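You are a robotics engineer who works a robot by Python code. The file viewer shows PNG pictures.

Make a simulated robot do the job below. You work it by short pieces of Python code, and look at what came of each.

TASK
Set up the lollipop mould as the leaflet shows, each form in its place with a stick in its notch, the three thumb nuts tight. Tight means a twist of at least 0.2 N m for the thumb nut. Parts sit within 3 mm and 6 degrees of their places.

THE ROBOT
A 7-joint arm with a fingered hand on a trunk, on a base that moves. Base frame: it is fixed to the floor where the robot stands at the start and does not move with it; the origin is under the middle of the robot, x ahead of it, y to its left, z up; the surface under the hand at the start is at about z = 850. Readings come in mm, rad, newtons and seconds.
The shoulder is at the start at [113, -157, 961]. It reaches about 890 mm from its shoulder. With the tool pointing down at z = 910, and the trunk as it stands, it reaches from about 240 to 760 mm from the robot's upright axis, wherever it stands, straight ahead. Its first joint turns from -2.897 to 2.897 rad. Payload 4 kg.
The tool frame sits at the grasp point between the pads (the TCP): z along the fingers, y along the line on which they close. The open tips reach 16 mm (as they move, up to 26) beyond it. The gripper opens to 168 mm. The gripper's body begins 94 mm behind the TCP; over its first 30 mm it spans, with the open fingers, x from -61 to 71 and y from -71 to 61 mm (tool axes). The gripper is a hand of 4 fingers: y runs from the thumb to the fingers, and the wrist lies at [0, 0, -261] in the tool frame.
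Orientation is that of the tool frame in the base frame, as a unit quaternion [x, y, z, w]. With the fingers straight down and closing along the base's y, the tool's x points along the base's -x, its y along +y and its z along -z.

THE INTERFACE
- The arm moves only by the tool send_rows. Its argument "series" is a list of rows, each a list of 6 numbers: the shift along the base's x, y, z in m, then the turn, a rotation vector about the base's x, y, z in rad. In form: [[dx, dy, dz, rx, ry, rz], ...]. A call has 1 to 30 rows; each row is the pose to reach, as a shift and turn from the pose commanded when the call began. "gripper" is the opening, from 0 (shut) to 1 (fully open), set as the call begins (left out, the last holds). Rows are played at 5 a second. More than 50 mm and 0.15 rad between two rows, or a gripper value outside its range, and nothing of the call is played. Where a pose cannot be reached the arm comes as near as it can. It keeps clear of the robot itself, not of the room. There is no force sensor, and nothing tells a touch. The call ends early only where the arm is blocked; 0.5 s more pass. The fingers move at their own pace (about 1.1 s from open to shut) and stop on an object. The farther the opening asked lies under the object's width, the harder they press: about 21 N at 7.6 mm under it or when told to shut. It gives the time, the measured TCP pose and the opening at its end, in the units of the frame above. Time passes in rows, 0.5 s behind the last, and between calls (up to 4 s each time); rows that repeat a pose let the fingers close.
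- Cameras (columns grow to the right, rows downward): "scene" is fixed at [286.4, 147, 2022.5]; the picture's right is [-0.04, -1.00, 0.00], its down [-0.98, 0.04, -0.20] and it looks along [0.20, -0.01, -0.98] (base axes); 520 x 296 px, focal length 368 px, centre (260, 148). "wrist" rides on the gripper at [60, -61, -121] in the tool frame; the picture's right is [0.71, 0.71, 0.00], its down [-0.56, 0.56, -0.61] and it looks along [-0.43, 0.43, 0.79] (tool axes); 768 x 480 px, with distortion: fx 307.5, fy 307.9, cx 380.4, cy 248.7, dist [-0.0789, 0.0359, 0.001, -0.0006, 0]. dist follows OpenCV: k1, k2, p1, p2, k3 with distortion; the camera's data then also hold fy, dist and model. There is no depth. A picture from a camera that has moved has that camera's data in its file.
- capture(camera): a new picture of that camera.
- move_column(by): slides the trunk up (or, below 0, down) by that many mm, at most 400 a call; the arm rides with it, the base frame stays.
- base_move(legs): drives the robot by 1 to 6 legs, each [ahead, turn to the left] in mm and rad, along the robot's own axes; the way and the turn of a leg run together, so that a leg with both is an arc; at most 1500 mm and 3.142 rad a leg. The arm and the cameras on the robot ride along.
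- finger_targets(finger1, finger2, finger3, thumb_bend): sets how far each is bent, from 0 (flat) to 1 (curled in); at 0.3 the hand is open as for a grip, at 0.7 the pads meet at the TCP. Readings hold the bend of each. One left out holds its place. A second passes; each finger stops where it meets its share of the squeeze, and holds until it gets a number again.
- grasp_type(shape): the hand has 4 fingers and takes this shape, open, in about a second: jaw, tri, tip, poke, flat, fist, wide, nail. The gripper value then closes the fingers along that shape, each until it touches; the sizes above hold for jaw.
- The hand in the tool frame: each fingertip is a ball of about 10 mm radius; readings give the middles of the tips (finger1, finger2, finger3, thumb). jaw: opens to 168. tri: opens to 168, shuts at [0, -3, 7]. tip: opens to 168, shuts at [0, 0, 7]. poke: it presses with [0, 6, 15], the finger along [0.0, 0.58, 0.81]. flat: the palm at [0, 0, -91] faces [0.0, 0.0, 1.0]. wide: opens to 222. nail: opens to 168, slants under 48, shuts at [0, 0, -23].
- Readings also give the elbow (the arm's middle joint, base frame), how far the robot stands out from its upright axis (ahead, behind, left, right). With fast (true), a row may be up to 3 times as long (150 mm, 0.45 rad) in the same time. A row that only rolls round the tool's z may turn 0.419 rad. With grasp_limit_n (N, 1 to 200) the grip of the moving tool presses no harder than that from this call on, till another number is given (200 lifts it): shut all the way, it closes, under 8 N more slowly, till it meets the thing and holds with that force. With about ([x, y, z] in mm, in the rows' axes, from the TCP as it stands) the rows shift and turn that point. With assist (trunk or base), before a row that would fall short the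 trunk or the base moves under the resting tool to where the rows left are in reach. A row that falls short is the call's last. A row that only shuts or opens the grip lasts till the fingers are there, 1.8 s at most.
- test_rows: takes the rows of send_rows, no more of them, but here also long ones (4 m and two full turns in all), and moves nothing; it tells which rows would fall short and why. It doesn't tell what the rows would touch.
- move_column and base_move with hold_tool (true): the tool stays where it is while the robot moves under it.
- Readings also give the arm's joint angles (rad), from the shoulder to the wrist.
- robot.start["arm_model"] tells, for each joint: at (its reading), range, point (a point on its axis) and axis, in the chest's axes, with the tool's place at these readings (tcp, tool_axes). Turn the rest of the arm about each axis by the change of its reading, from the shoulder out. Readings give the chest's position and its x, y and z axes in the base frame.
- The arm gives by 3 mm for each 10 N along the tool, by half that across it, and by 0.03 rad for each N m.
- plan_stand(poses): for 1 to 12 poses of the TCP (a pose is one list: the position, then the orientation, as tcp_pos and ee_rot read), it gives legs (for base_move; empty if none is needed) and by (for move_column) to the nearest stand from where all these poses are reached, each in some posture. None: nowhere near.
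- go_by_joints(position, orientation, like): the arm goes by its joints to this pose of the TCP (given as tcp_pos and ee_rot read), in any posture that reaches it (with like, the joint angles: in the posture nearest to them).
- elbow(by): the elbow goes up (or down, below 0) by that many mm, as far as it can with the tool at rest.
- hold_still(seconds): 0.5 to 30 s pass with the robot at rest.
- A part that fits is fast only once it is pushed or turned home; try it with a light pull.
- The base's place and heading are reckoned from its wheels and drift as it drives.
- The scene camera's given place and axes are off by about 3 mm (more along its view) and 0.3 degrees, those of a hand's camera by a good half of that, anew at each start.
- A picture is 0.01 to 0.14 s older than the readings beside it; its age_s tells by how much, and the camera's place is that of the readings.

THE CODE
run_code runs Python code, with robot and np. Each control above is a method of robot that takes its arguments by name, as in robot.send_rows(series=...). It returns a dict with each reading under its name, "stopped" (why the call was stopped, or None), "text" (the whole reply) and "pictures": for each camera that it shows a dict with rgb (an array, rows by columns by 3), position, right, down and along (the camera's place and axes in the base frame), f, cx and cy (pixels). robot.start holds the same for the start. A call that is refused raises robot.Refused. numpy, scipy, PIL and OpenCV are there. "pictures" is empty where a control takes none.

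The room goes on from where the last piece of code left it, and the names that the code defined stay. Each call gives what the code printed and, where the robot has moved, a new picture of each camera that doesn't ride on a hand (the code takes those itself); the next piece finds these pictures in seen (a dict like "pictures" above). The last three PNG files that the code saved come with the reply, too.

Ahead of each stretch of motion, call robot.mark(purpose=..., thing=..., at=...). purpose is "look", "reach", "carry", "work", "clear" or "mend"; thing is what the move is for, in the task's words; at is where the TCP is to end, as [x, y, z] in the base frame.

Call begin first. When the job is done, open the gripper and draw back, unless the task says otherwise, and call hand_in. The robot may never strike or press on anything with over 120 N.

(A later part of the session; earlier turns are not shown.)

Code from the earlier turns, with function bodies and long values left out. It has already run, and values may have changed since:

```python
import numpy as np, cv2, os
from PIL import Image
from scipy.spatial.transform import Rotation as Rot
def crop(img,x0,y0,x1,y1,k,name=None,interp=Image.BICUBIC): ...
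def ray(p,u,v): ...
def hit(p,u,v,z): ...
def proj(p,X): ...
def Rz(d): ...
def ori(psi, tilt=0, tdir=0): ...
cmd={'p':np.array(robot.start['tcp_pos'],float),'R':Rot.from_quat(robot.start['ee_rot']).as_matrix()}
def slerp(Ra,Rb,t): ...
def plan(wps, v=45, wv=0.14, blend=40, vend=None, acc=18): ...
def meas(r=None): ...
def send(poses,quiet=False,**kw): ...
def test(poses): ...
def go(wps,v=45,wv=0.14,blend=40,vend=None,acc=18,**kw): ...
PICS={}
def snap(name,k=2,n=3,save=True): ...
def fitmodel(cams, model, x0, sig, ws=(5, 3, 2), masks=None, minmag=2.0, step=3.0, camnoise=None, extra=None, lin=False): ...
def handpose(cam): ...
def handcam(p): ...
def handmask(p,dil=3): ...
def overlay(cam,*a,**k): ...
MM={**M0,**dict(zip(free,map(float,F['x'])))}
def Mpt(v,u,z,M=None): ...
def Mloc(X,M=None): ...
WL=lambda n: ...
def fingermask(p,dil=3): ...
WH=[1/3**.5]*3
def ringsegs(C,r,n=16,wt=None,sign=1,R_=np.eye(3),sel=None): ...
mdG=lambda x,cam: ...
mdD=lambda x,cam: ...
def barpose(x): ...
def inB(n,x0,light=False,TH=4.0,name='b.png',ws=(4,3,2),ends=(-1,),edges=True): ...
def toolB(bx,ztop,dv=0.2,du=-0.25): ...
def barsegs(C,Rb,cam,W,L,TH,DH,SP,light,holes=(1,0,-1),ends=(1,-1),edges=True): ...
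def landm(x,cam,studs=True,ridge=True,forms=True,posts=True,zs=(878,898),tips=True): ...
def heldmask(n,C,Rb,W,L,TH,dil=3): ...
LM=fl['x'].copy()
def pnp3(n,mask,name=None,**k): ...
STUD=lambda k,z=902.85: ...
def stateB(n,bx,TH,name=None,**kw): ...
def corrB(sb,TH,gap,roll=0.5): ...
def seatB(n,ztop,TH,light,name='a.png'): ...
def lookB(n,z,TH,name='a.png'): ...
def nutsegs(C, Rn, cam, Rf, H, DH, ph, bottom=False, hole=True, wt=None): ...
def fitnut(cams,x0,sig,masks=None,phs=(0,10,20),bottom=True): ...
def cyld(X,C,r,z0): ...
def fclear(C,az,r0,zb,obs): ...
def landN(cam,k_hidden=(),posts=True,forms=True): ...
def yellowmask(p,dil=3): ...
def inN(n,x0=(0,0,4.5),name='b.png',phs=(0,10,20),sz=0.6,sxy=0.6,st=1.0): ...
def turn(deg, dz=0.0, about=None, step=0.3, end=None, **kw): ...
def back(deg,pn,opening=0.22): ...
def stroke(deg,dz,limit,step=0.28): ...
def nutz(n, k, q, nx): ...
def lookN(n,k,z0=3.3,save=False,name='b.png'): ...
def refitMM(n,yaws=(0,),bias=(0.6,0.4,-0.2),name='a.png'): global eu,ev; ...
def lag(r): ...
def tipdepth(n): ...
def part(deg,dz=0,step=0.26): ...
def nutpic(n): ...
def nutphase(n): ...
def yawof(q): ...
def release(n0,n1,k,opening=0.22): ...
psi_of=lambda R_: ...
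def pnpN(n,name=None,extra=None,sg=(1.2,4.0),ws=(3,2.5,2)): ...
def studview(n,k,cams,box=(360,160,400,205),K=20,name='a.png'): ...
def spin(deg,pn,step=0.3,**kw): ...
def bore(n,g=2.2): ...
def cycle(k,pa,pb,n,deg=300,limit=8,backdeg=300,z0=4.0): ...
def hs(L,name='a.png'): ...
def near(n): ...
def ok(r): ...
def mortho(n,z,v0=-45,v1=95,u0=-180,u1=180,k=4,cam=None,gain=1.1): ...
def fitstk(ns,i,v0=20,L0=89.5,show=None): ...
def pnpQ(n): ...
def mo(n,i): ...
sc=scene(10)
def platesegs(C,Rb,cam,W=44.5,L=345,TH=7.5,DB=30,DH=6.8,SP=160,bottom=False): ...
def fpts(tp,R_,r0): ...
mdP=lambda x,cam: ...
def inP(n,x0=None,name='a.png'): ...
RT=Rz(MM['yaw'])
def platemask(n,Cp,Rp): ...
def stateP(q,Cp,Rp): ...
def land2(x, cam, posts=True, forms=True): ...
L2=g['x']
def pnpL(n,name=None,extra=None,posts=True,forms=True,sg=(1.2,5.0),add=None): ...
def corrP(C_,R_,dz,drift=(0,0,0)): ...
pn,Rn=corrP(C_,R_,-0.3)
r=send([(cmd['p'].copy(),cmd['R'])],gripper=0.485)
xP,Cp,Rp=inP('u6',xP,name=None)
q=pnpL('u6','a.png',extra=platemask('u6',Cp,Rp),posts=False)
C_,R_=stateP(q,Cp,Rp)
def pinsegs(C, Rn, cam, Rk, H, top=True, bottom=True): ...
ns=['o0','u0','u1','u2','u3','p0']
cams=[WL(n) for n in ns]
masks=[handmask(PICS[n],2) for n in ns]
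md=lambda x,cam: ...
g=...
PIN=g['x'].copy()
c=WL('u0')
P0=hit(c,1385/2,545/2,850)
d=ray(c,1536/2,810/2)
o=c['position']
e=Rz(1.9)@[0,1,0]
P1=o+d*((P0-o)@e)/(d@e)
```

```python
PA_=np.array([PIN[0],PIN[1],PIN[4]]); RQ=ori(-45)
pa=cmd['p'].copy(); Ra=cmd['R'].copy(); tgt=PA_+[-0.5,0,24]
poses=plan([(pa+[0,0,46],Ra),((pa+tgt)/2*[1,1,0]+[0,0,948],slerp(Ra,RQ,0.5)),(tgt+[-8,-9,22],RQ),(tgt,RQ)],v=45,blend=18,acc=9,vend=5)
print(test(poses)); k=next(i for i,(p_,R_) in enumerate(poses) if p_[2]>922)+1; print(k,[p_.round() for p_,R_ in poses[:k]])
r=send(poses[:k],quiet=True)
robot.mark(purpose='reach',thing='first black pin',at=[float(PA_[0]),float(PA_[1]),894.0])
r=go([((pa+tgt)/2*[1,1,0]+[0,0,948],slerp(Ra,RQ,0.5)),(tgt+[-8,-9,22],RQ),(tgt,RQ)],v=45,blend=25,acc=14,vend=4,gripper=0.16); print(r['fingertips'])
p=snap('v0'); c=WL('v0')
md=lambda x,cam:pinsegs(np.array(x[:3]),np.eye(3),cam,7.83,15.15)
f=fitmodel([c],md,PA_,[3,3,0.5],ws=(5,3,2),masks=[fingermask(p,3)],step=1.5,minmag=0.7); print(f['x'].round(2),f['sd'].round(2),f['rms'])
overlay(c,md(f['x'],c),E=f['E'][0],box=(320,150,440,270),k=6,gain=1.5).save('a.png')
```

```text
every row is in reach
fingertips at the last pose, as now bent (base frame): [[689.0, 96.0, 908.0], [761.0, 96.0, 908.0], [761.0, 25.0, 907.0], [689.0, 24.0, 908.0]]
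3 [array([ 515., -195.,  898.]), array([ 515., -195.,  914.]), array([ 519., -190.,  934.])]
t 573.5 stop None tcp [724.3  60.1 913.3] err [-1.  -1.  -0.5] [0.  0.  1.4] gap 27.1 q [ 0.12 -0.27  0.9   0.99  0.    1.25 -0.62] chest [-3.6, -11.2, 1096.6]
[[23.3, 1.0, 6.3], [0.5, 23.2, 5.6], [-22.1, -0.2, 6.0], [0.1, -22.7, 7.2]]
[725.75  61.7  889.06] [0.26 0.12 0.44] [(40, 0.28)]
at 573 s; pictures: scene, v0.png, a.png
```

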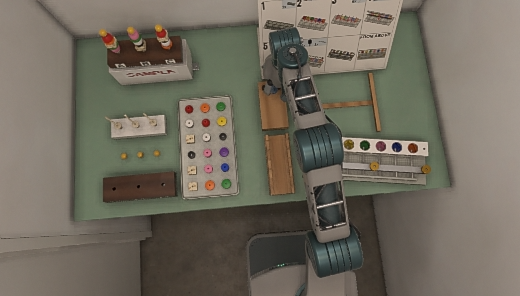

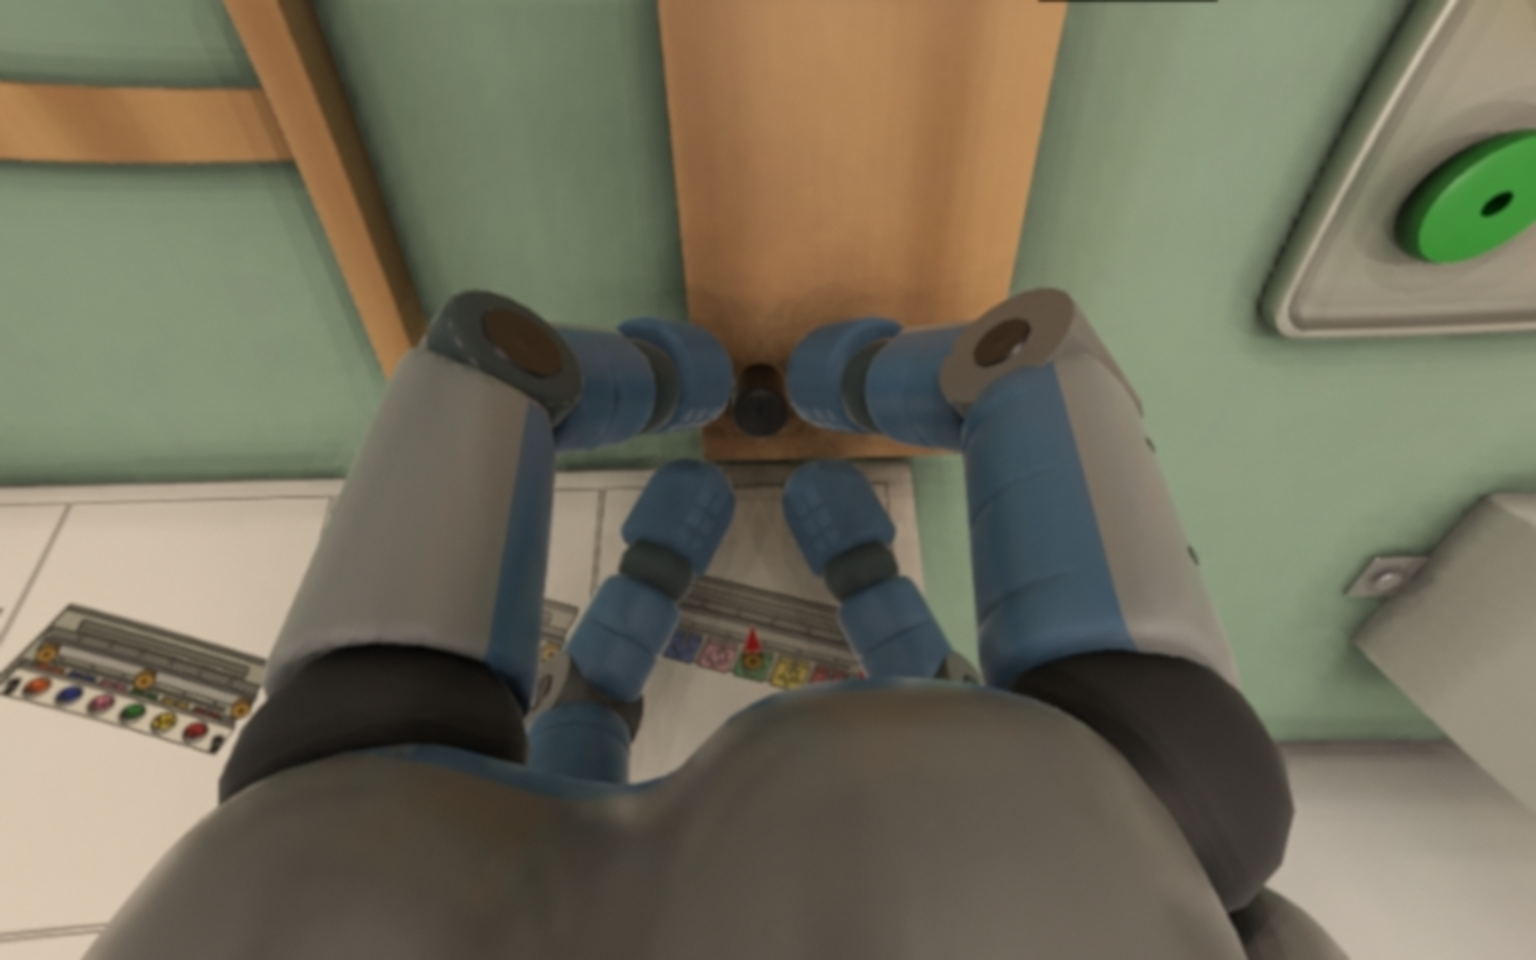

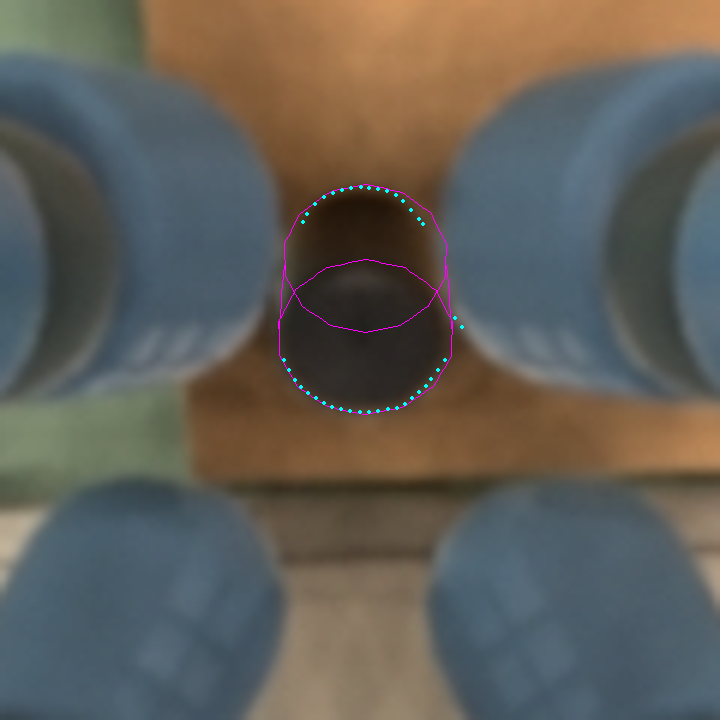

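```python
r=go([([725.4,61.8,893.8],RQ)],v=12,vend=3); print(r['fingertips'])
r=stroke(0,0,12); print(meas()[0]-cmd['p'])
p=snap('v1',save=False); crop(np.clip(p['rgb']*1.6,0,255).astype(np.uint8),320,150,440,280,6,'a.png')
```

```text
t 574.5 stop None tcp [723.7  60.6 893.3] err [-1.7 -1.2 -0.5] [-1.8  0.8  1.4] gap 27.1 q [ 0.12 -0.28  0.93  1.01  0.    1.21 -0.61] chest [-3.6, -11.2, 1096.6]
[[23.3, 1.0, 6.3], [0.5, 23.2, 5.6], [-22.1, -0.2, 6.0], [0.1, -22.7, 7.2]]
9.6 [[15.1, -0.3, 6.1], [-0.1, 15.8, 6.8], [-14.9, 0.4, 6.7], [0.2, -13.6, 7.2]]
[-1.6 -1.4 -0.2]
at 576 s; pictures: scene, a.png
```

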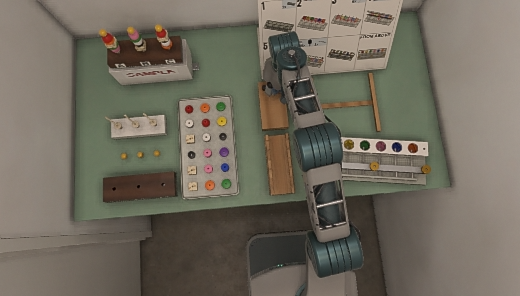

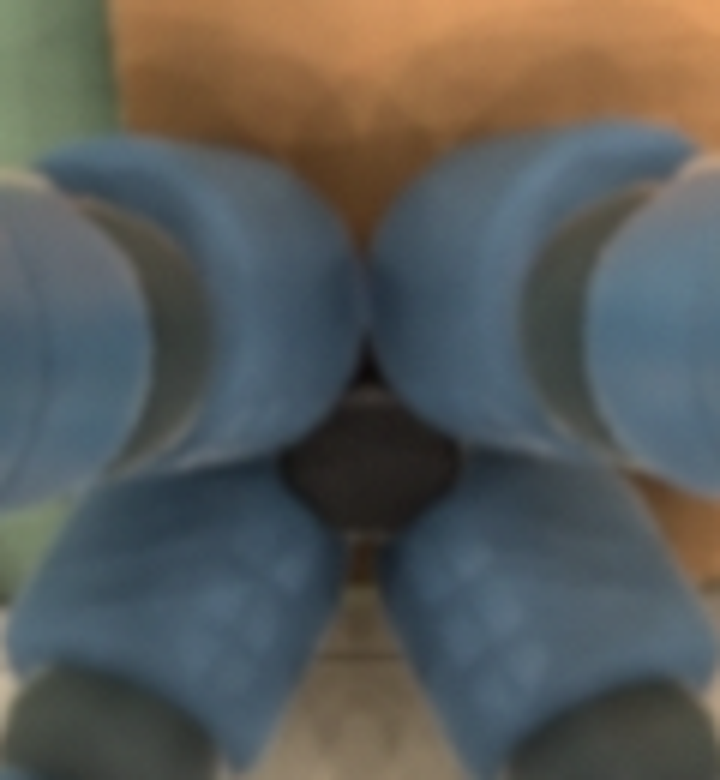

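```python
HL=Mpt(67.13,159.76,886.8); HR=Mpt(67.45,-160.3,886.8)
robot.mark(purpose='carry',thing='first pin into the left hole of the top plate',at=[float(HL[0]),float(HL[1]),906.5])
RH=ori(-45+MM['yaw']); pa=cmd['p'].copy(); tgt=HL+[-0.4,0.3,0]; tgt[2]=935
poses=plan([(pa+[0,0,60],RQ),((pa+tgt)/2*[1,1,0]+[0,0,965],slerp(RQ,RH,0.5)),(tgt+[6,4,20],RH),(tgt,RH)],v=40,blend=22,acc=4,vend=4); print([p_.round().tolist() for p_,R_ in poses[:7]],len(poses)); print(test(poses))
r=send(poses); print(r['fingertips'])
p=snap('v2'); crop(np.clip(p['rgb']*1.2,0,255).astype(np.uint8),320,130,440,260,6,'a.png')
```

```text
[[725.0, 62.0, 898.0], [725.0, 62.0, 907.0], [725.0, 62.0, 919.0], [725.0, 62.0, 934.0], [721.0, 59.0, 949.0], [706.0, 50.0, 956.0], [683.0, 36.0, 959.0]] 17
every row is in reach
fingertips at the last pose, as now bent (base frame): [[521.0, -49.0, 929.0], [543.0, -51.0, 928.0], [540.0, -73.0, 928.0], [520.0, -69.0, 928.0]]
t 579.7 stop None tcp [530.8 -61.4 934.6] err [ 0.2 -1.1 -0.4] [0.9 1.8 4.4] gap 9.5 q [ 0.49 -0.55  0.18  2.07 -0.    0.9  -0.6 ] chest [-4.2, -13.1, 1094.5]
[[15.1, 0.3, 6.9], [-0.1, 15.8, 6.8], [-14.1, 0.3, 6.8], [0.0, -13.6, 5.9]]
at 580 s; pictures: scene, v2.png, a.png
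```

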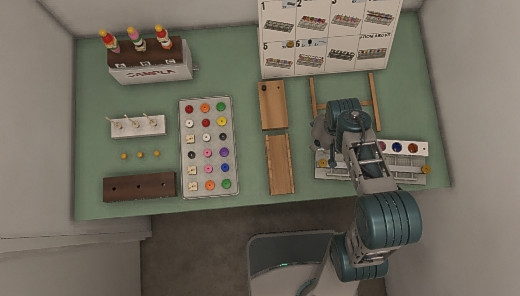

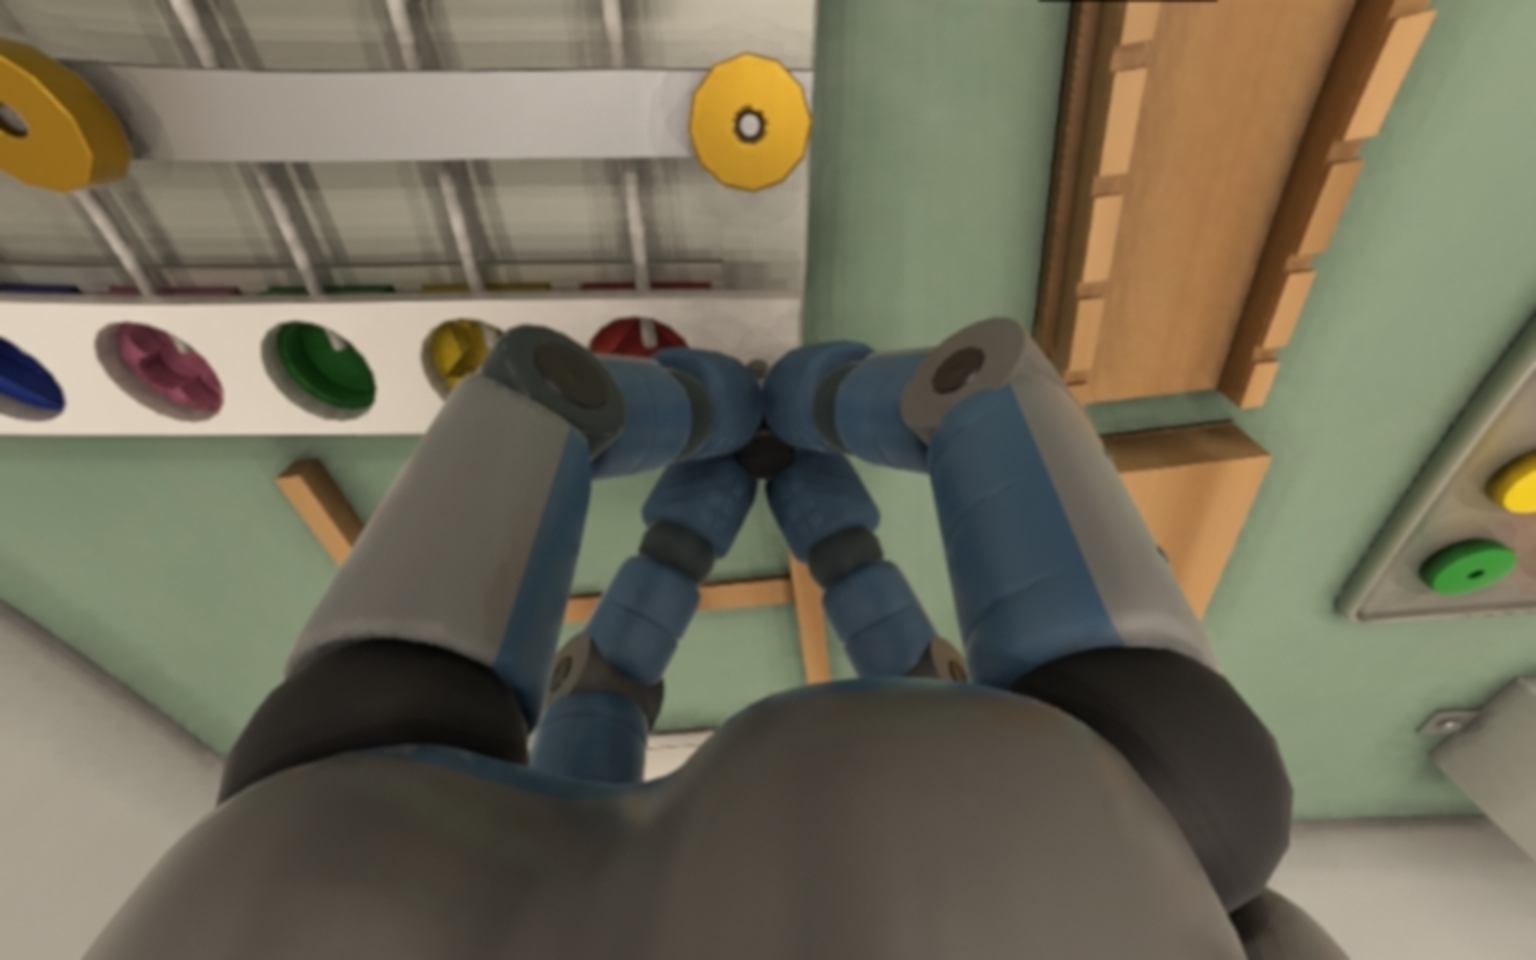

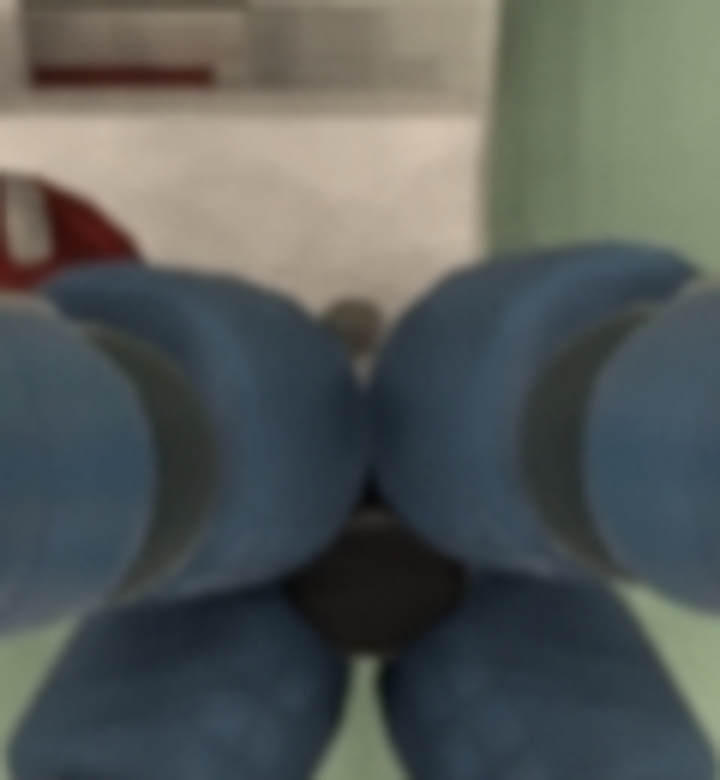

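```python
def plateW(x,cam): return platesegs(Mpt(67.17+x[0],-0.2+x[1],886.8+x[2]),RT@Rz(x[3]),cam,43.9,343.9,8,33.95,7.0,160)
def pnpP(n,name='a.png',x0=(0.2,-0.1,0,0.1),sig=(0.6,0.6,0.3,0.2),hide=()):
    c=WL(n); mask=handmask(PICS[n],1)
    for hh in hide:
        m=np.zeros((480,768),np.uint8)
        for z in np.linspace(887,903,5): cv2.fillPoly(m,[proj(c,np.r_[hh[:2],z]+9.5*np.c_[np.cos(np.arange(16)*.4),np.sin(np.arange(16)*.4),np.zeros(16)]).round().astype(np.int32)],1)
        mask=mask|(m>0)
    S=land2(L2,c,False,False); md=lambda x,cam:S+plateW(x,cam)
    q=fitmodel([c],md,x0,sig,ws=(4,3,2),masks=[mask],minmag=1.0,step=3,camnoise=(1.2,5.0))
    if name: overlay(q['cams'][0],md(q['x'],c),E=q['E'][0],box=(0,0,768,300),k=2,gain=1.1).save(name)
    tp,tR=handpose(q['cams'][0]); q['tp'],q['tR']=tp,tR; x=q['x']
    q['H']=[Mpt(67.17+x[0],-0.2+x[1],886.8+x[2])+s*160*(RT@Rz(x[3]))[:,1] for s in(1,-1)]
    print(n,q['rms'],'hand-cmd',(tp-PICS[n]['cmd'][0]).round(2),(1000*Rot.from_matrix(tR@PICS[n]['cmd'][1].T).as_rotvec()).round(1),'plate',x.round(2),'holes off posts',[(Mloc(q['H'][j])[:2]-LM[13+2*j:15+2*j]).round(2).tolist() for j in range(2)])
    return q
q=pnpP('v2')
c=handcam(PICS['v2'])
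T=np.array(PICS['v2']['tips']); kc=np.array([(T[0,0]+T[2,0])/2,(T[1,1]+T[3,1])/2]); print('tips middle',kc)
for z in(2.5,3.5,4.5): print(z,hit(c,382.2,227.4,z).round(2))
for L_ in(30,35,39): print(L_,proj(c,[kc[0],kc[1],L_]).round(1))
K=np.array([0.5,1.0,3.5]); print('axis at the plate minus hole',(q['tp']+q['tR']@(K+[0,0,33])-q['H'][0]).round(2), proj(q['cams'][0],q['H'][0]))
```

```text
v2 [(587, 0.13)] hand-cmd [ 0.15 -0.28  0.9 ] [ 2.6 -2.8  3.6] plate [ 0.2  -0.44  0.26  0.15] holes off posts [[-0.21, -0.51], [0.62, -0.38]]
tips middle [0.5 1.1]
2.5 [1.33 1.13 2.5 ]
3.5 [0.87 1.61 3.5 ]
4.5 [0.4  2.09 4.5 ]
30 [[380.8 200.5]]
35 [[380.8 196.2]]
39 [[380.8 192.9]]
axis at the plate minus hole [ 0.55  1.51 12.34] [[377.97451865 184.57080201]]
at 580 s; pictures: a.png
```

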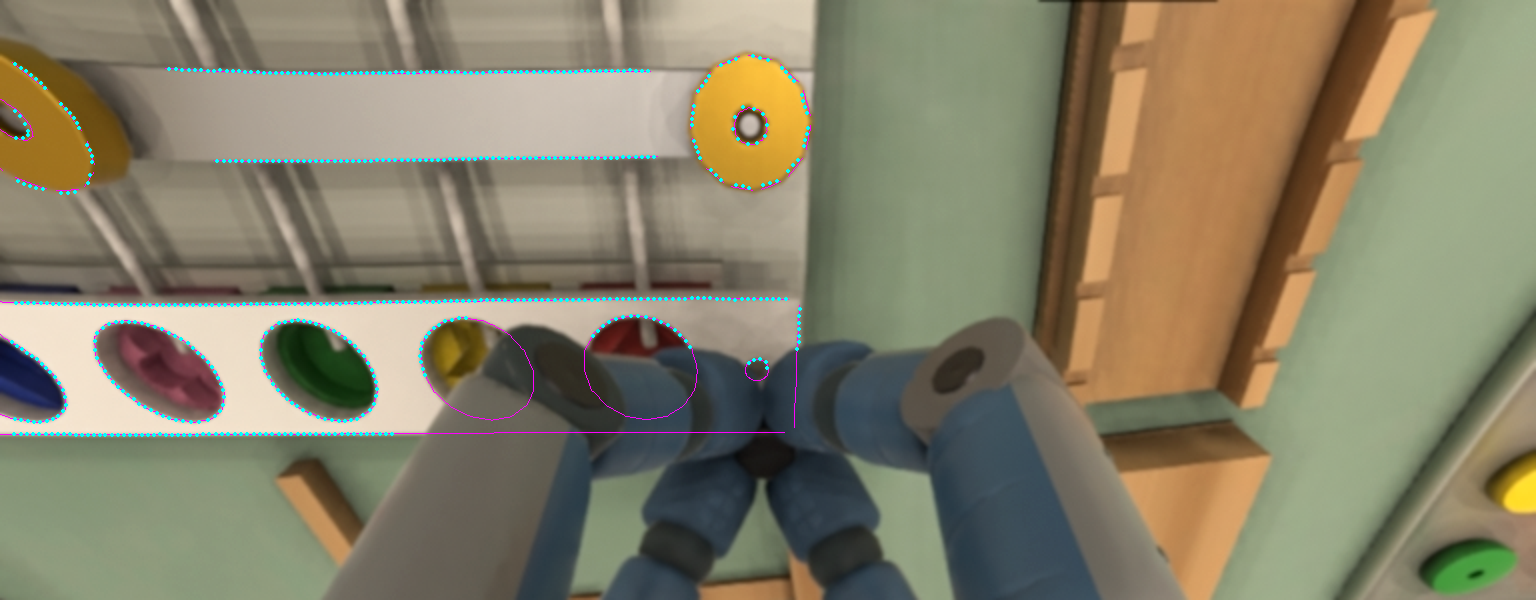

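```python
p1=cmd['p']+[-0.9,-1.7,-5]; p2=p1*[1,1,0]+[-0.1,0,917]
r=go([(p1,RH),(p2,RH)],v=4,blend=2,vend=1.5); print(r['fingertips'])
snap('v3',save=False); q=pnpP('v3',None); K=np.array([0.8,1.4,3.5]); print('axis minus hole',(q['tp']+q['tR']@(K+[0,0,27])-q['H'][0]).round(2))
kn=lambda n:crop(np.clip(PICS[n]['rgb']*1.7,0,255).astype(np.uint8),350,175,414,250,7)
hs([kn(n) for n in('v1','v2','v3')])
```

```text
t 581.2 stop None tcp [528.8 -62.4 917.6] err [-0.8 -0.4  0.6] [0.9 1.8 4.4] gap 10.1 q [ 0.49 -0.55  0.21  2.1  -0.    0.84 -0.6 ] chest [-4.3, -13.1, 1094.5]
[[15.1, 0.3, 6.0], [-0.1, 15.8, 6.8], [-14.1, 0.3, 6.8], [0.0, -13.6, 5.9]]
v3 [(539, 0.11)] hand-cmd [-0.11 -0.07  1.2 ] [ 3.4 -2.5  3.5] plate [ 0.23 -0.52  0.18  0.2 ] holes off posts [[-0.31, -0.58], [0.77, -0.46]]
axis minus hole [-0.5   0.58  0.73]
at 581 s; pictures: scene, a.png
```

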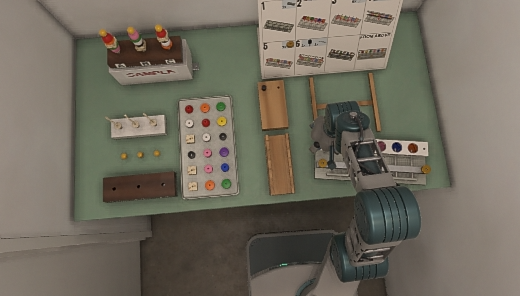

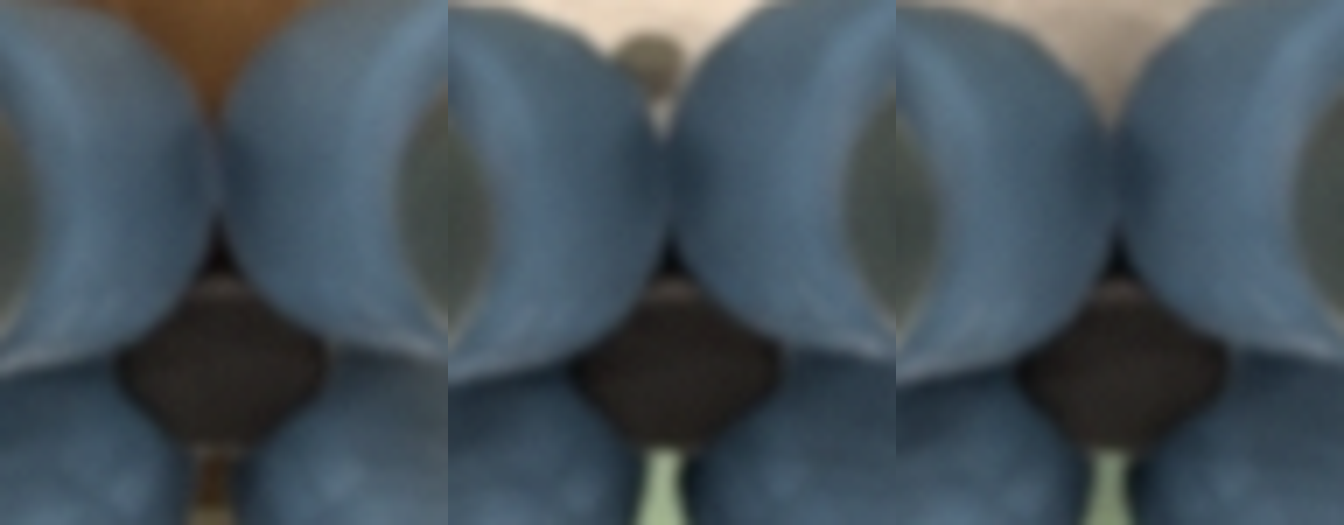

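```python
r=go([(cmd['p']*[1,1,0]+[0.3,0,905.2],RH)],v=3,vend=1.2); print(r['fingertips'])
snap('v4',save=False); q=pnpP('v4',None); print('hand z',q['tp'][2],'axis minus hole',(q['tp']+q['tR']@(K+[0,0,15.5])-q['H'][0]).round(2))
hs([kn(n) for n in('v2','v3','v4')])
```

```text
t 582.7 stop None tcp [529.4 -62.9 905.4] err [-0.5 -0.9  0.2] [0.9 1.8 4.4] gap 10.3 q [ 0.49 -0.55  0.24  2.1  -0.    0.8  -0.6 ] chest [-4.5, -13.1, 1094.5]
[[15.1, 0.3, 6.0], [0.3, 15.4, 5.3], [-14.1, 0.3, 6.8], [0.0, -13.6, 5.9]]
v4 [(538, 0.14)] hand-cmd [0.19 0.37 1.6 ] [ 2.6 -1.7  3. ] plate [ 0.2  -0.18  0.01  0.19] holes off posts [[-0.32, -0.25], [0.72, -0.13]]
hand z 906.7983930674843 axis minus hole [0.03 0.63 0.99]
at 583 s; pictures: scene, a.png
```

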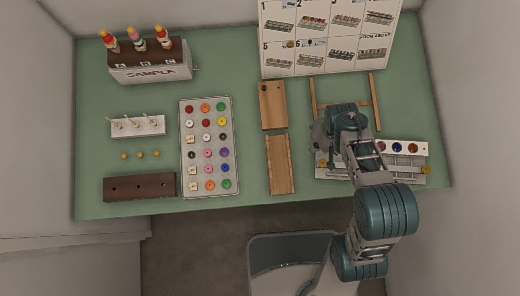

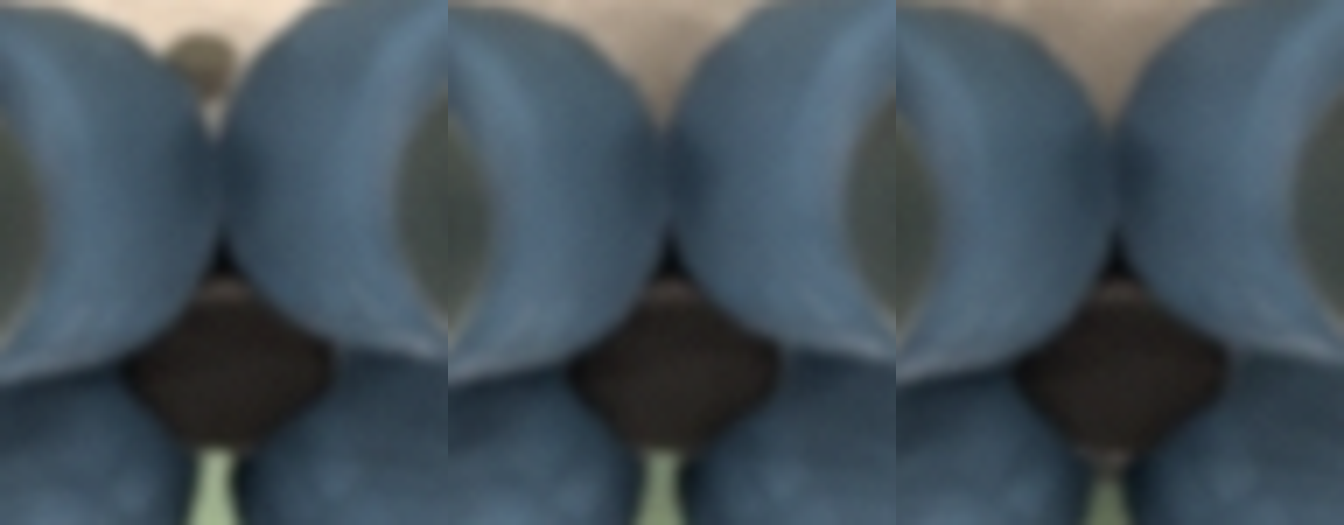

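```python
robot.mark(purpose='work',thing='press the first pin home',at=[float(cmd['p'][0]),float(cmd['p'][1]),905.5])
z0=cmd['p'][2]; p0=cmd['p'].copy()+[0,-0.3,0]
r=send([(p0+[0,0,-d],RH) for d in(1.2,2.4,3.4,4.2)]); print(r['fingertips'])
snap('v5',save=False); q=pnpP('v5',None); print('hand z',q['tp'][2])
hs([kn(n) for n in('v3','v4','v5')])
```

```text
t 584.0 stop None tcp [529.1 -63.8 904.9] err [-0.8 -1.5  3.9] [0.  0.  4.4] gap 11.2 q [ 0.49 -0.55  0.24  2.11 -0.    0.79 -0.6 ] chest [-4.6, -13.2, 1095.0]
[[15.1, 0.3, 6.0], [0.3, 15.4, 5.3], [-13.4, -0.2, 5.5], [0.3, -11.6, 5.7]]
v5 [(547, 0.11)] hand-cmd [0.11 0.21 5.03] [ 3.3 -5.7  3.2] plate [ 0.29 -0.44 -0.03  0.15] holes off posts [[-0.12, -0.5], [0.69, -0.38]]
hand z 906.0293355852589
at 584 s; pictures: scene, a.png
```

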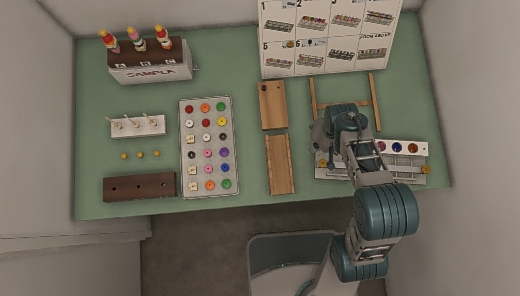

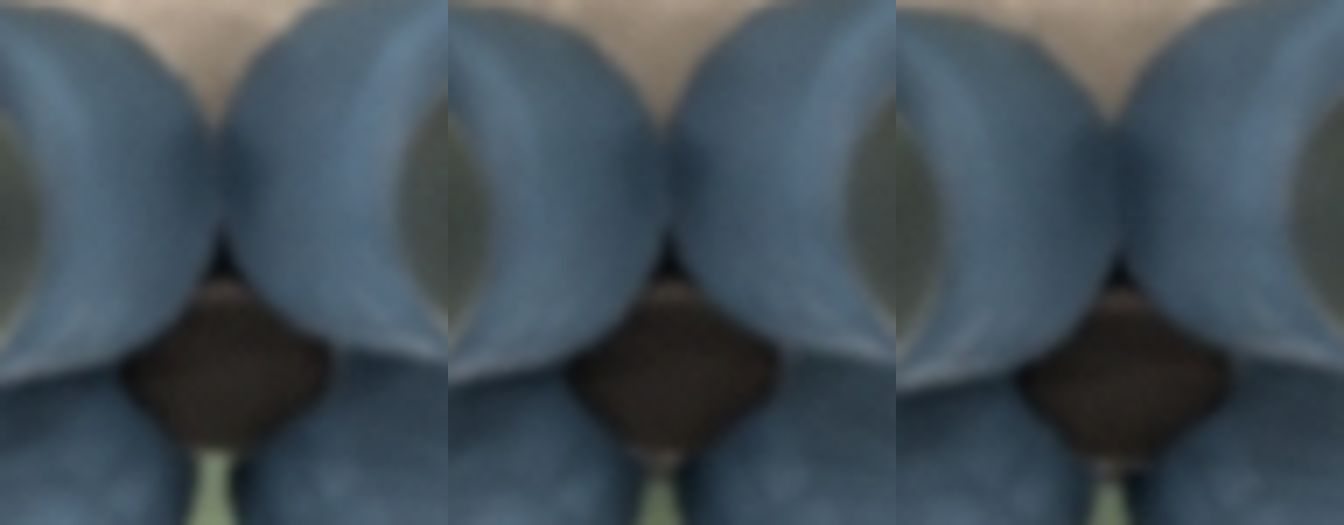

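```python
robot.mark(purpose='work',thing='try the first pin with a light pull',at=[float(cmd['p'][0]),float(cmd['p'][1]),907.5])
p0=cmd['p'].copy()
r=send([(p0*[1,1,0]+[0,0,z],RH) for z in(903.5,905.5,906.5,907.2)]); print(r['fingertips'])
snap('v6',save=False); q=pnpP('v6',None); print('hand z',q['tp'][2])
hs([kn(n) for n in('v4','v5','v6')])
```

```text
t 585.3 stop None tcp [529.2 -62.9 907.3] err [-0.7 -0.6  0.1] [0.9 1.8 4.4] gap 11.3 q [ 0.49 -0.55  0.23  2.1  -0.    0.8  -0.6 ] chest [-3.1, -12.5, 1094.9]
[[15.1, 0.3, 6.0], [0.3, 15.4, 5.3], [-13.4, -0.2, 5.5], [0.1, -13.2, 5.8]]
v6 [(540, 0.14)] hand-cmd [0.06 0.6  1.24] [ 3.3 -3.1  3.3] plate [ 0.25 -0.16 -0.08  0.13] holes off posts [[-0.08, -0.23], [0.59, -0.1]]
hand z 908.4445450248296
at 585 s; pictures: scene, a.png
```

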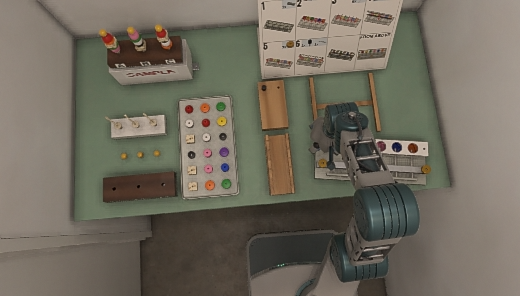

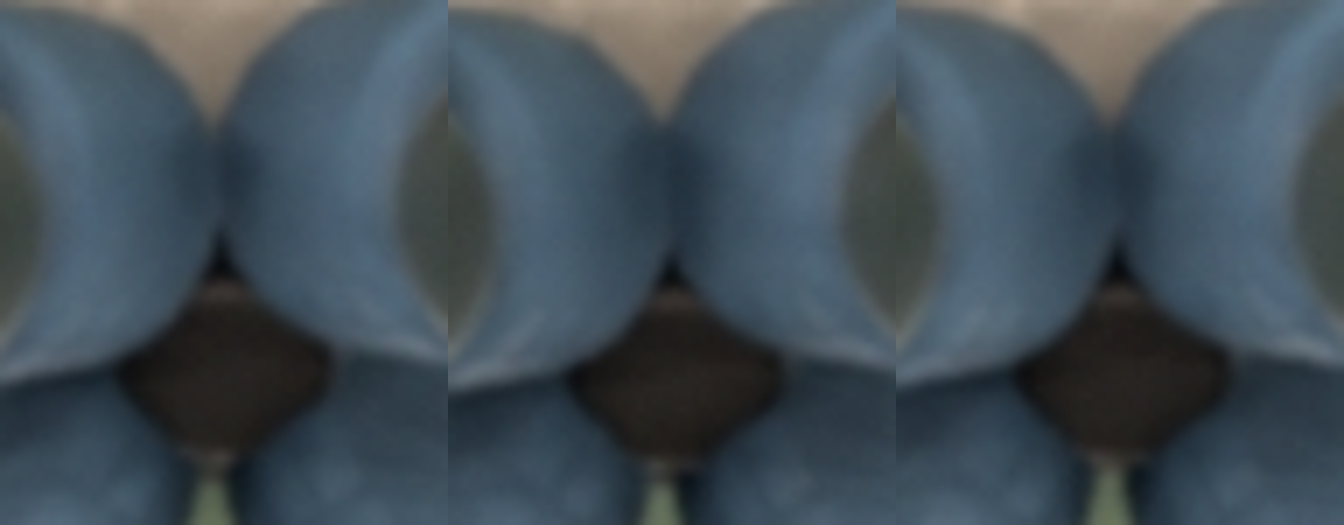

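```python
for n in('L1','L2'): print(n,PICS[n]['position'],PICS[n]['cmd'][0] if 'cmd' in PICS[n] else '')
th=np.radians(25.6); e=Rz(1.9)@[0,1,0]; upv=Rz(1.9)@[np.sin(th),0,np.cos(th)]; O_=np.array([773.6,124.6,850.])
def leaf(c,s0,s1,t0,t1,k):
    s=s0+(np.arange(int((s1-s0)*k))+.5)/k; t=t1-(np.arange(int((t1-t0)*k))+.5)/k; S_,T_=np.meshgrid(s,t)
    P=O_-np.outer(S_.ravel(),e)+np.outer(T_.ravel(),upv); uv=proj(c,P).reshape(*S_.shape,2).astype(np.float32)
    return Image.fromarray(cv2.remap(c['rgb'],uv[...,0],uv[...,1],cv2.INTER_CUBIC))
leaf(PICS['L1'],0,430,0,330,3.5).save('a.png'); leaf(PICS['L2'],0,430,0,330,3.5).save('b.png')
```

```text
L1 [ 655.1 -136.2 1099. ] [ 786.80019247 -172.13272488 1038.34937337]
L2 [ 644.3   14.2 1100.3] [ 776.16729786   12.70710678 1031.03160165]
at 585 s; pictures: a.png, b.png
```

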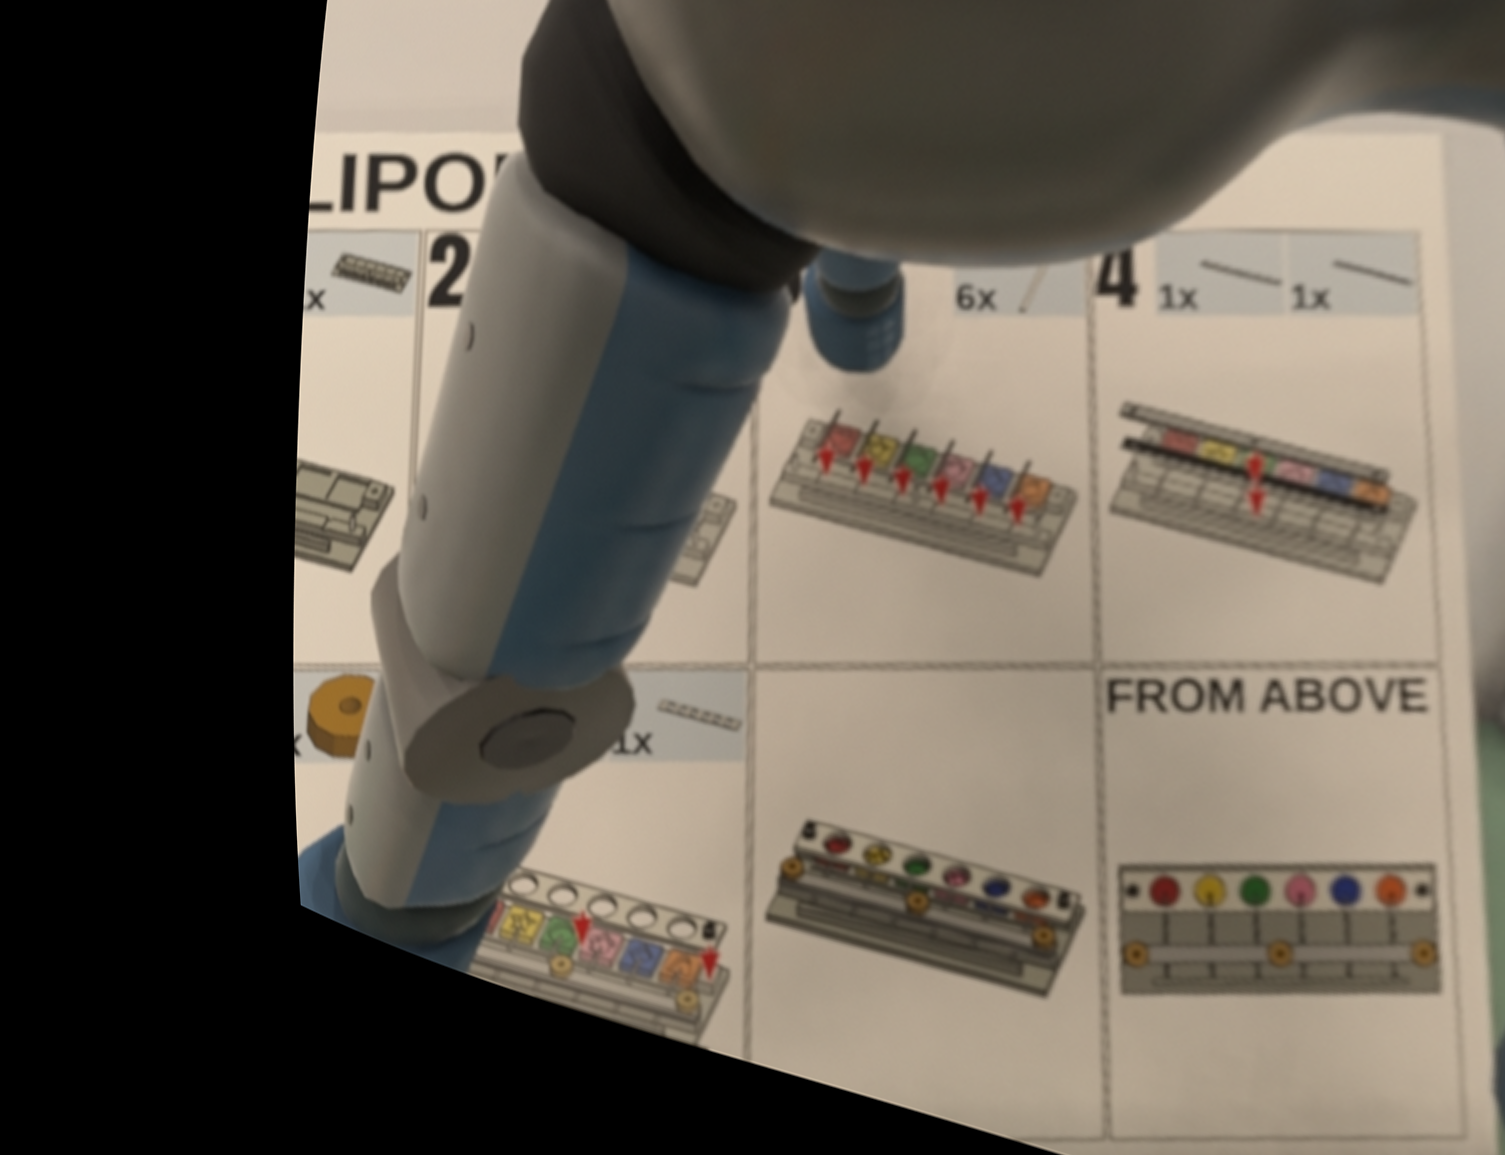

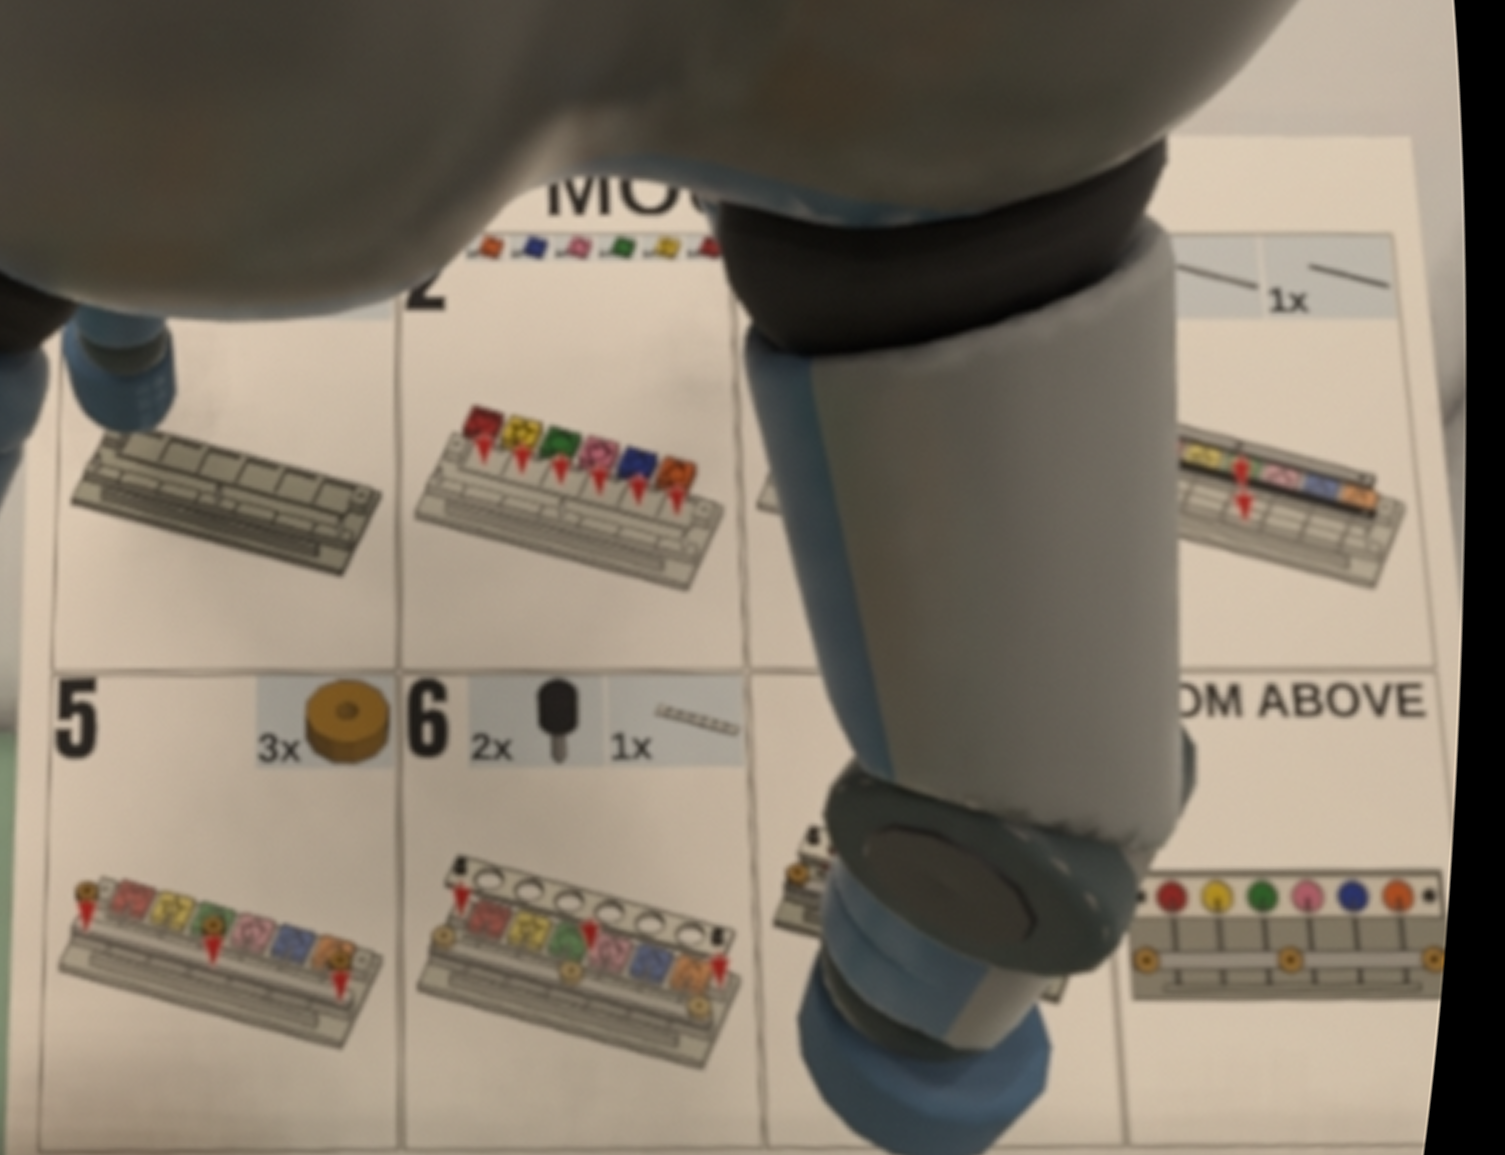

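```python
robot.mark(purpose='work',thing='press the first pin home',at=[float(cmd['p'][0]),float(cmd['p'][1]),905.5])
p0=cmd['p'].copy()
r=send([(p0*[1,1,0]+[0,0,z],RH) for z in(905.5,904.4)],quiet=True)
r=send([(p0*[1,1,0]+[0,0,z],RH) for z in(904.4,905.2,906.5,908)],gripper=0.2); print(r['fingertips'])
snap('v7',save=False); q=pnpP('v7',None,hide=[HL]); c=q['cams'][0]
def pinfit(n,c,H_,name='a.png'):
    md=lambda x,cam:pinsegs(np.r_[H_[:2]+x[:2],x[2]],np.eye(3),cam,x[3],x[4])
    f=fitmodel([c],md,[0,0,902.6,7.83,15.15],[0.35,0.35,2,0.1,0.15],ws=(5,3,2),masks=[fingermask(PICS[n],2)],step=1.2,minmag=0.7); print('pin',f['x'].round(2),f['sd'].round(2),f['rms'])
    u,v=proj(c,np.r_[H_[:2],895])[0].astype(int)
    if name: overlay(c,md(f['x'],c),E=f['E'][0],box=(u-40,v-40,u+40,v+40),k=10,gain=1.3).save(name)
    return f
f=pinfit('v7',c,q['H'][0]); print(q['H'][0])
```

```text
t 588.1 stop None tcp [529.2 -63.3 909.4] err [-0.7 -1.   1.4] [0.9 1.8 4.4] gap 34.8 q [ 0.49 -0.55  0.23  2.1  -0.    0.81 -0.6 ] chest [-3.1, -12.6, 1094.9]
[[27.1, -0.2, 7.1], [-0.1, 26.9, 6.3], [-27.0, -0.1, 7.1], [0.0, -26.5, 6.5]]
v7 [(512, 0.12)] hand-cmd [ 0.08 -0.32  0.7 ] [ 1.5 -0.7  2.6] plate [0.1  0.13 0.17 0.1 ] holes off posts [[-0.18, 0.06], [0.37, 0.18]]
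pin [ 2.2000e-01 -1.4000e-01  9.0154e+02  7.6100e+00  1.5110e+01] [0.31 0.05 0.5  0.05 0.13] [(79, 0.16)]
[530.81478365 -60.37892039 886.9702233 ]
at 588 s; pictures: scene, a.png
```

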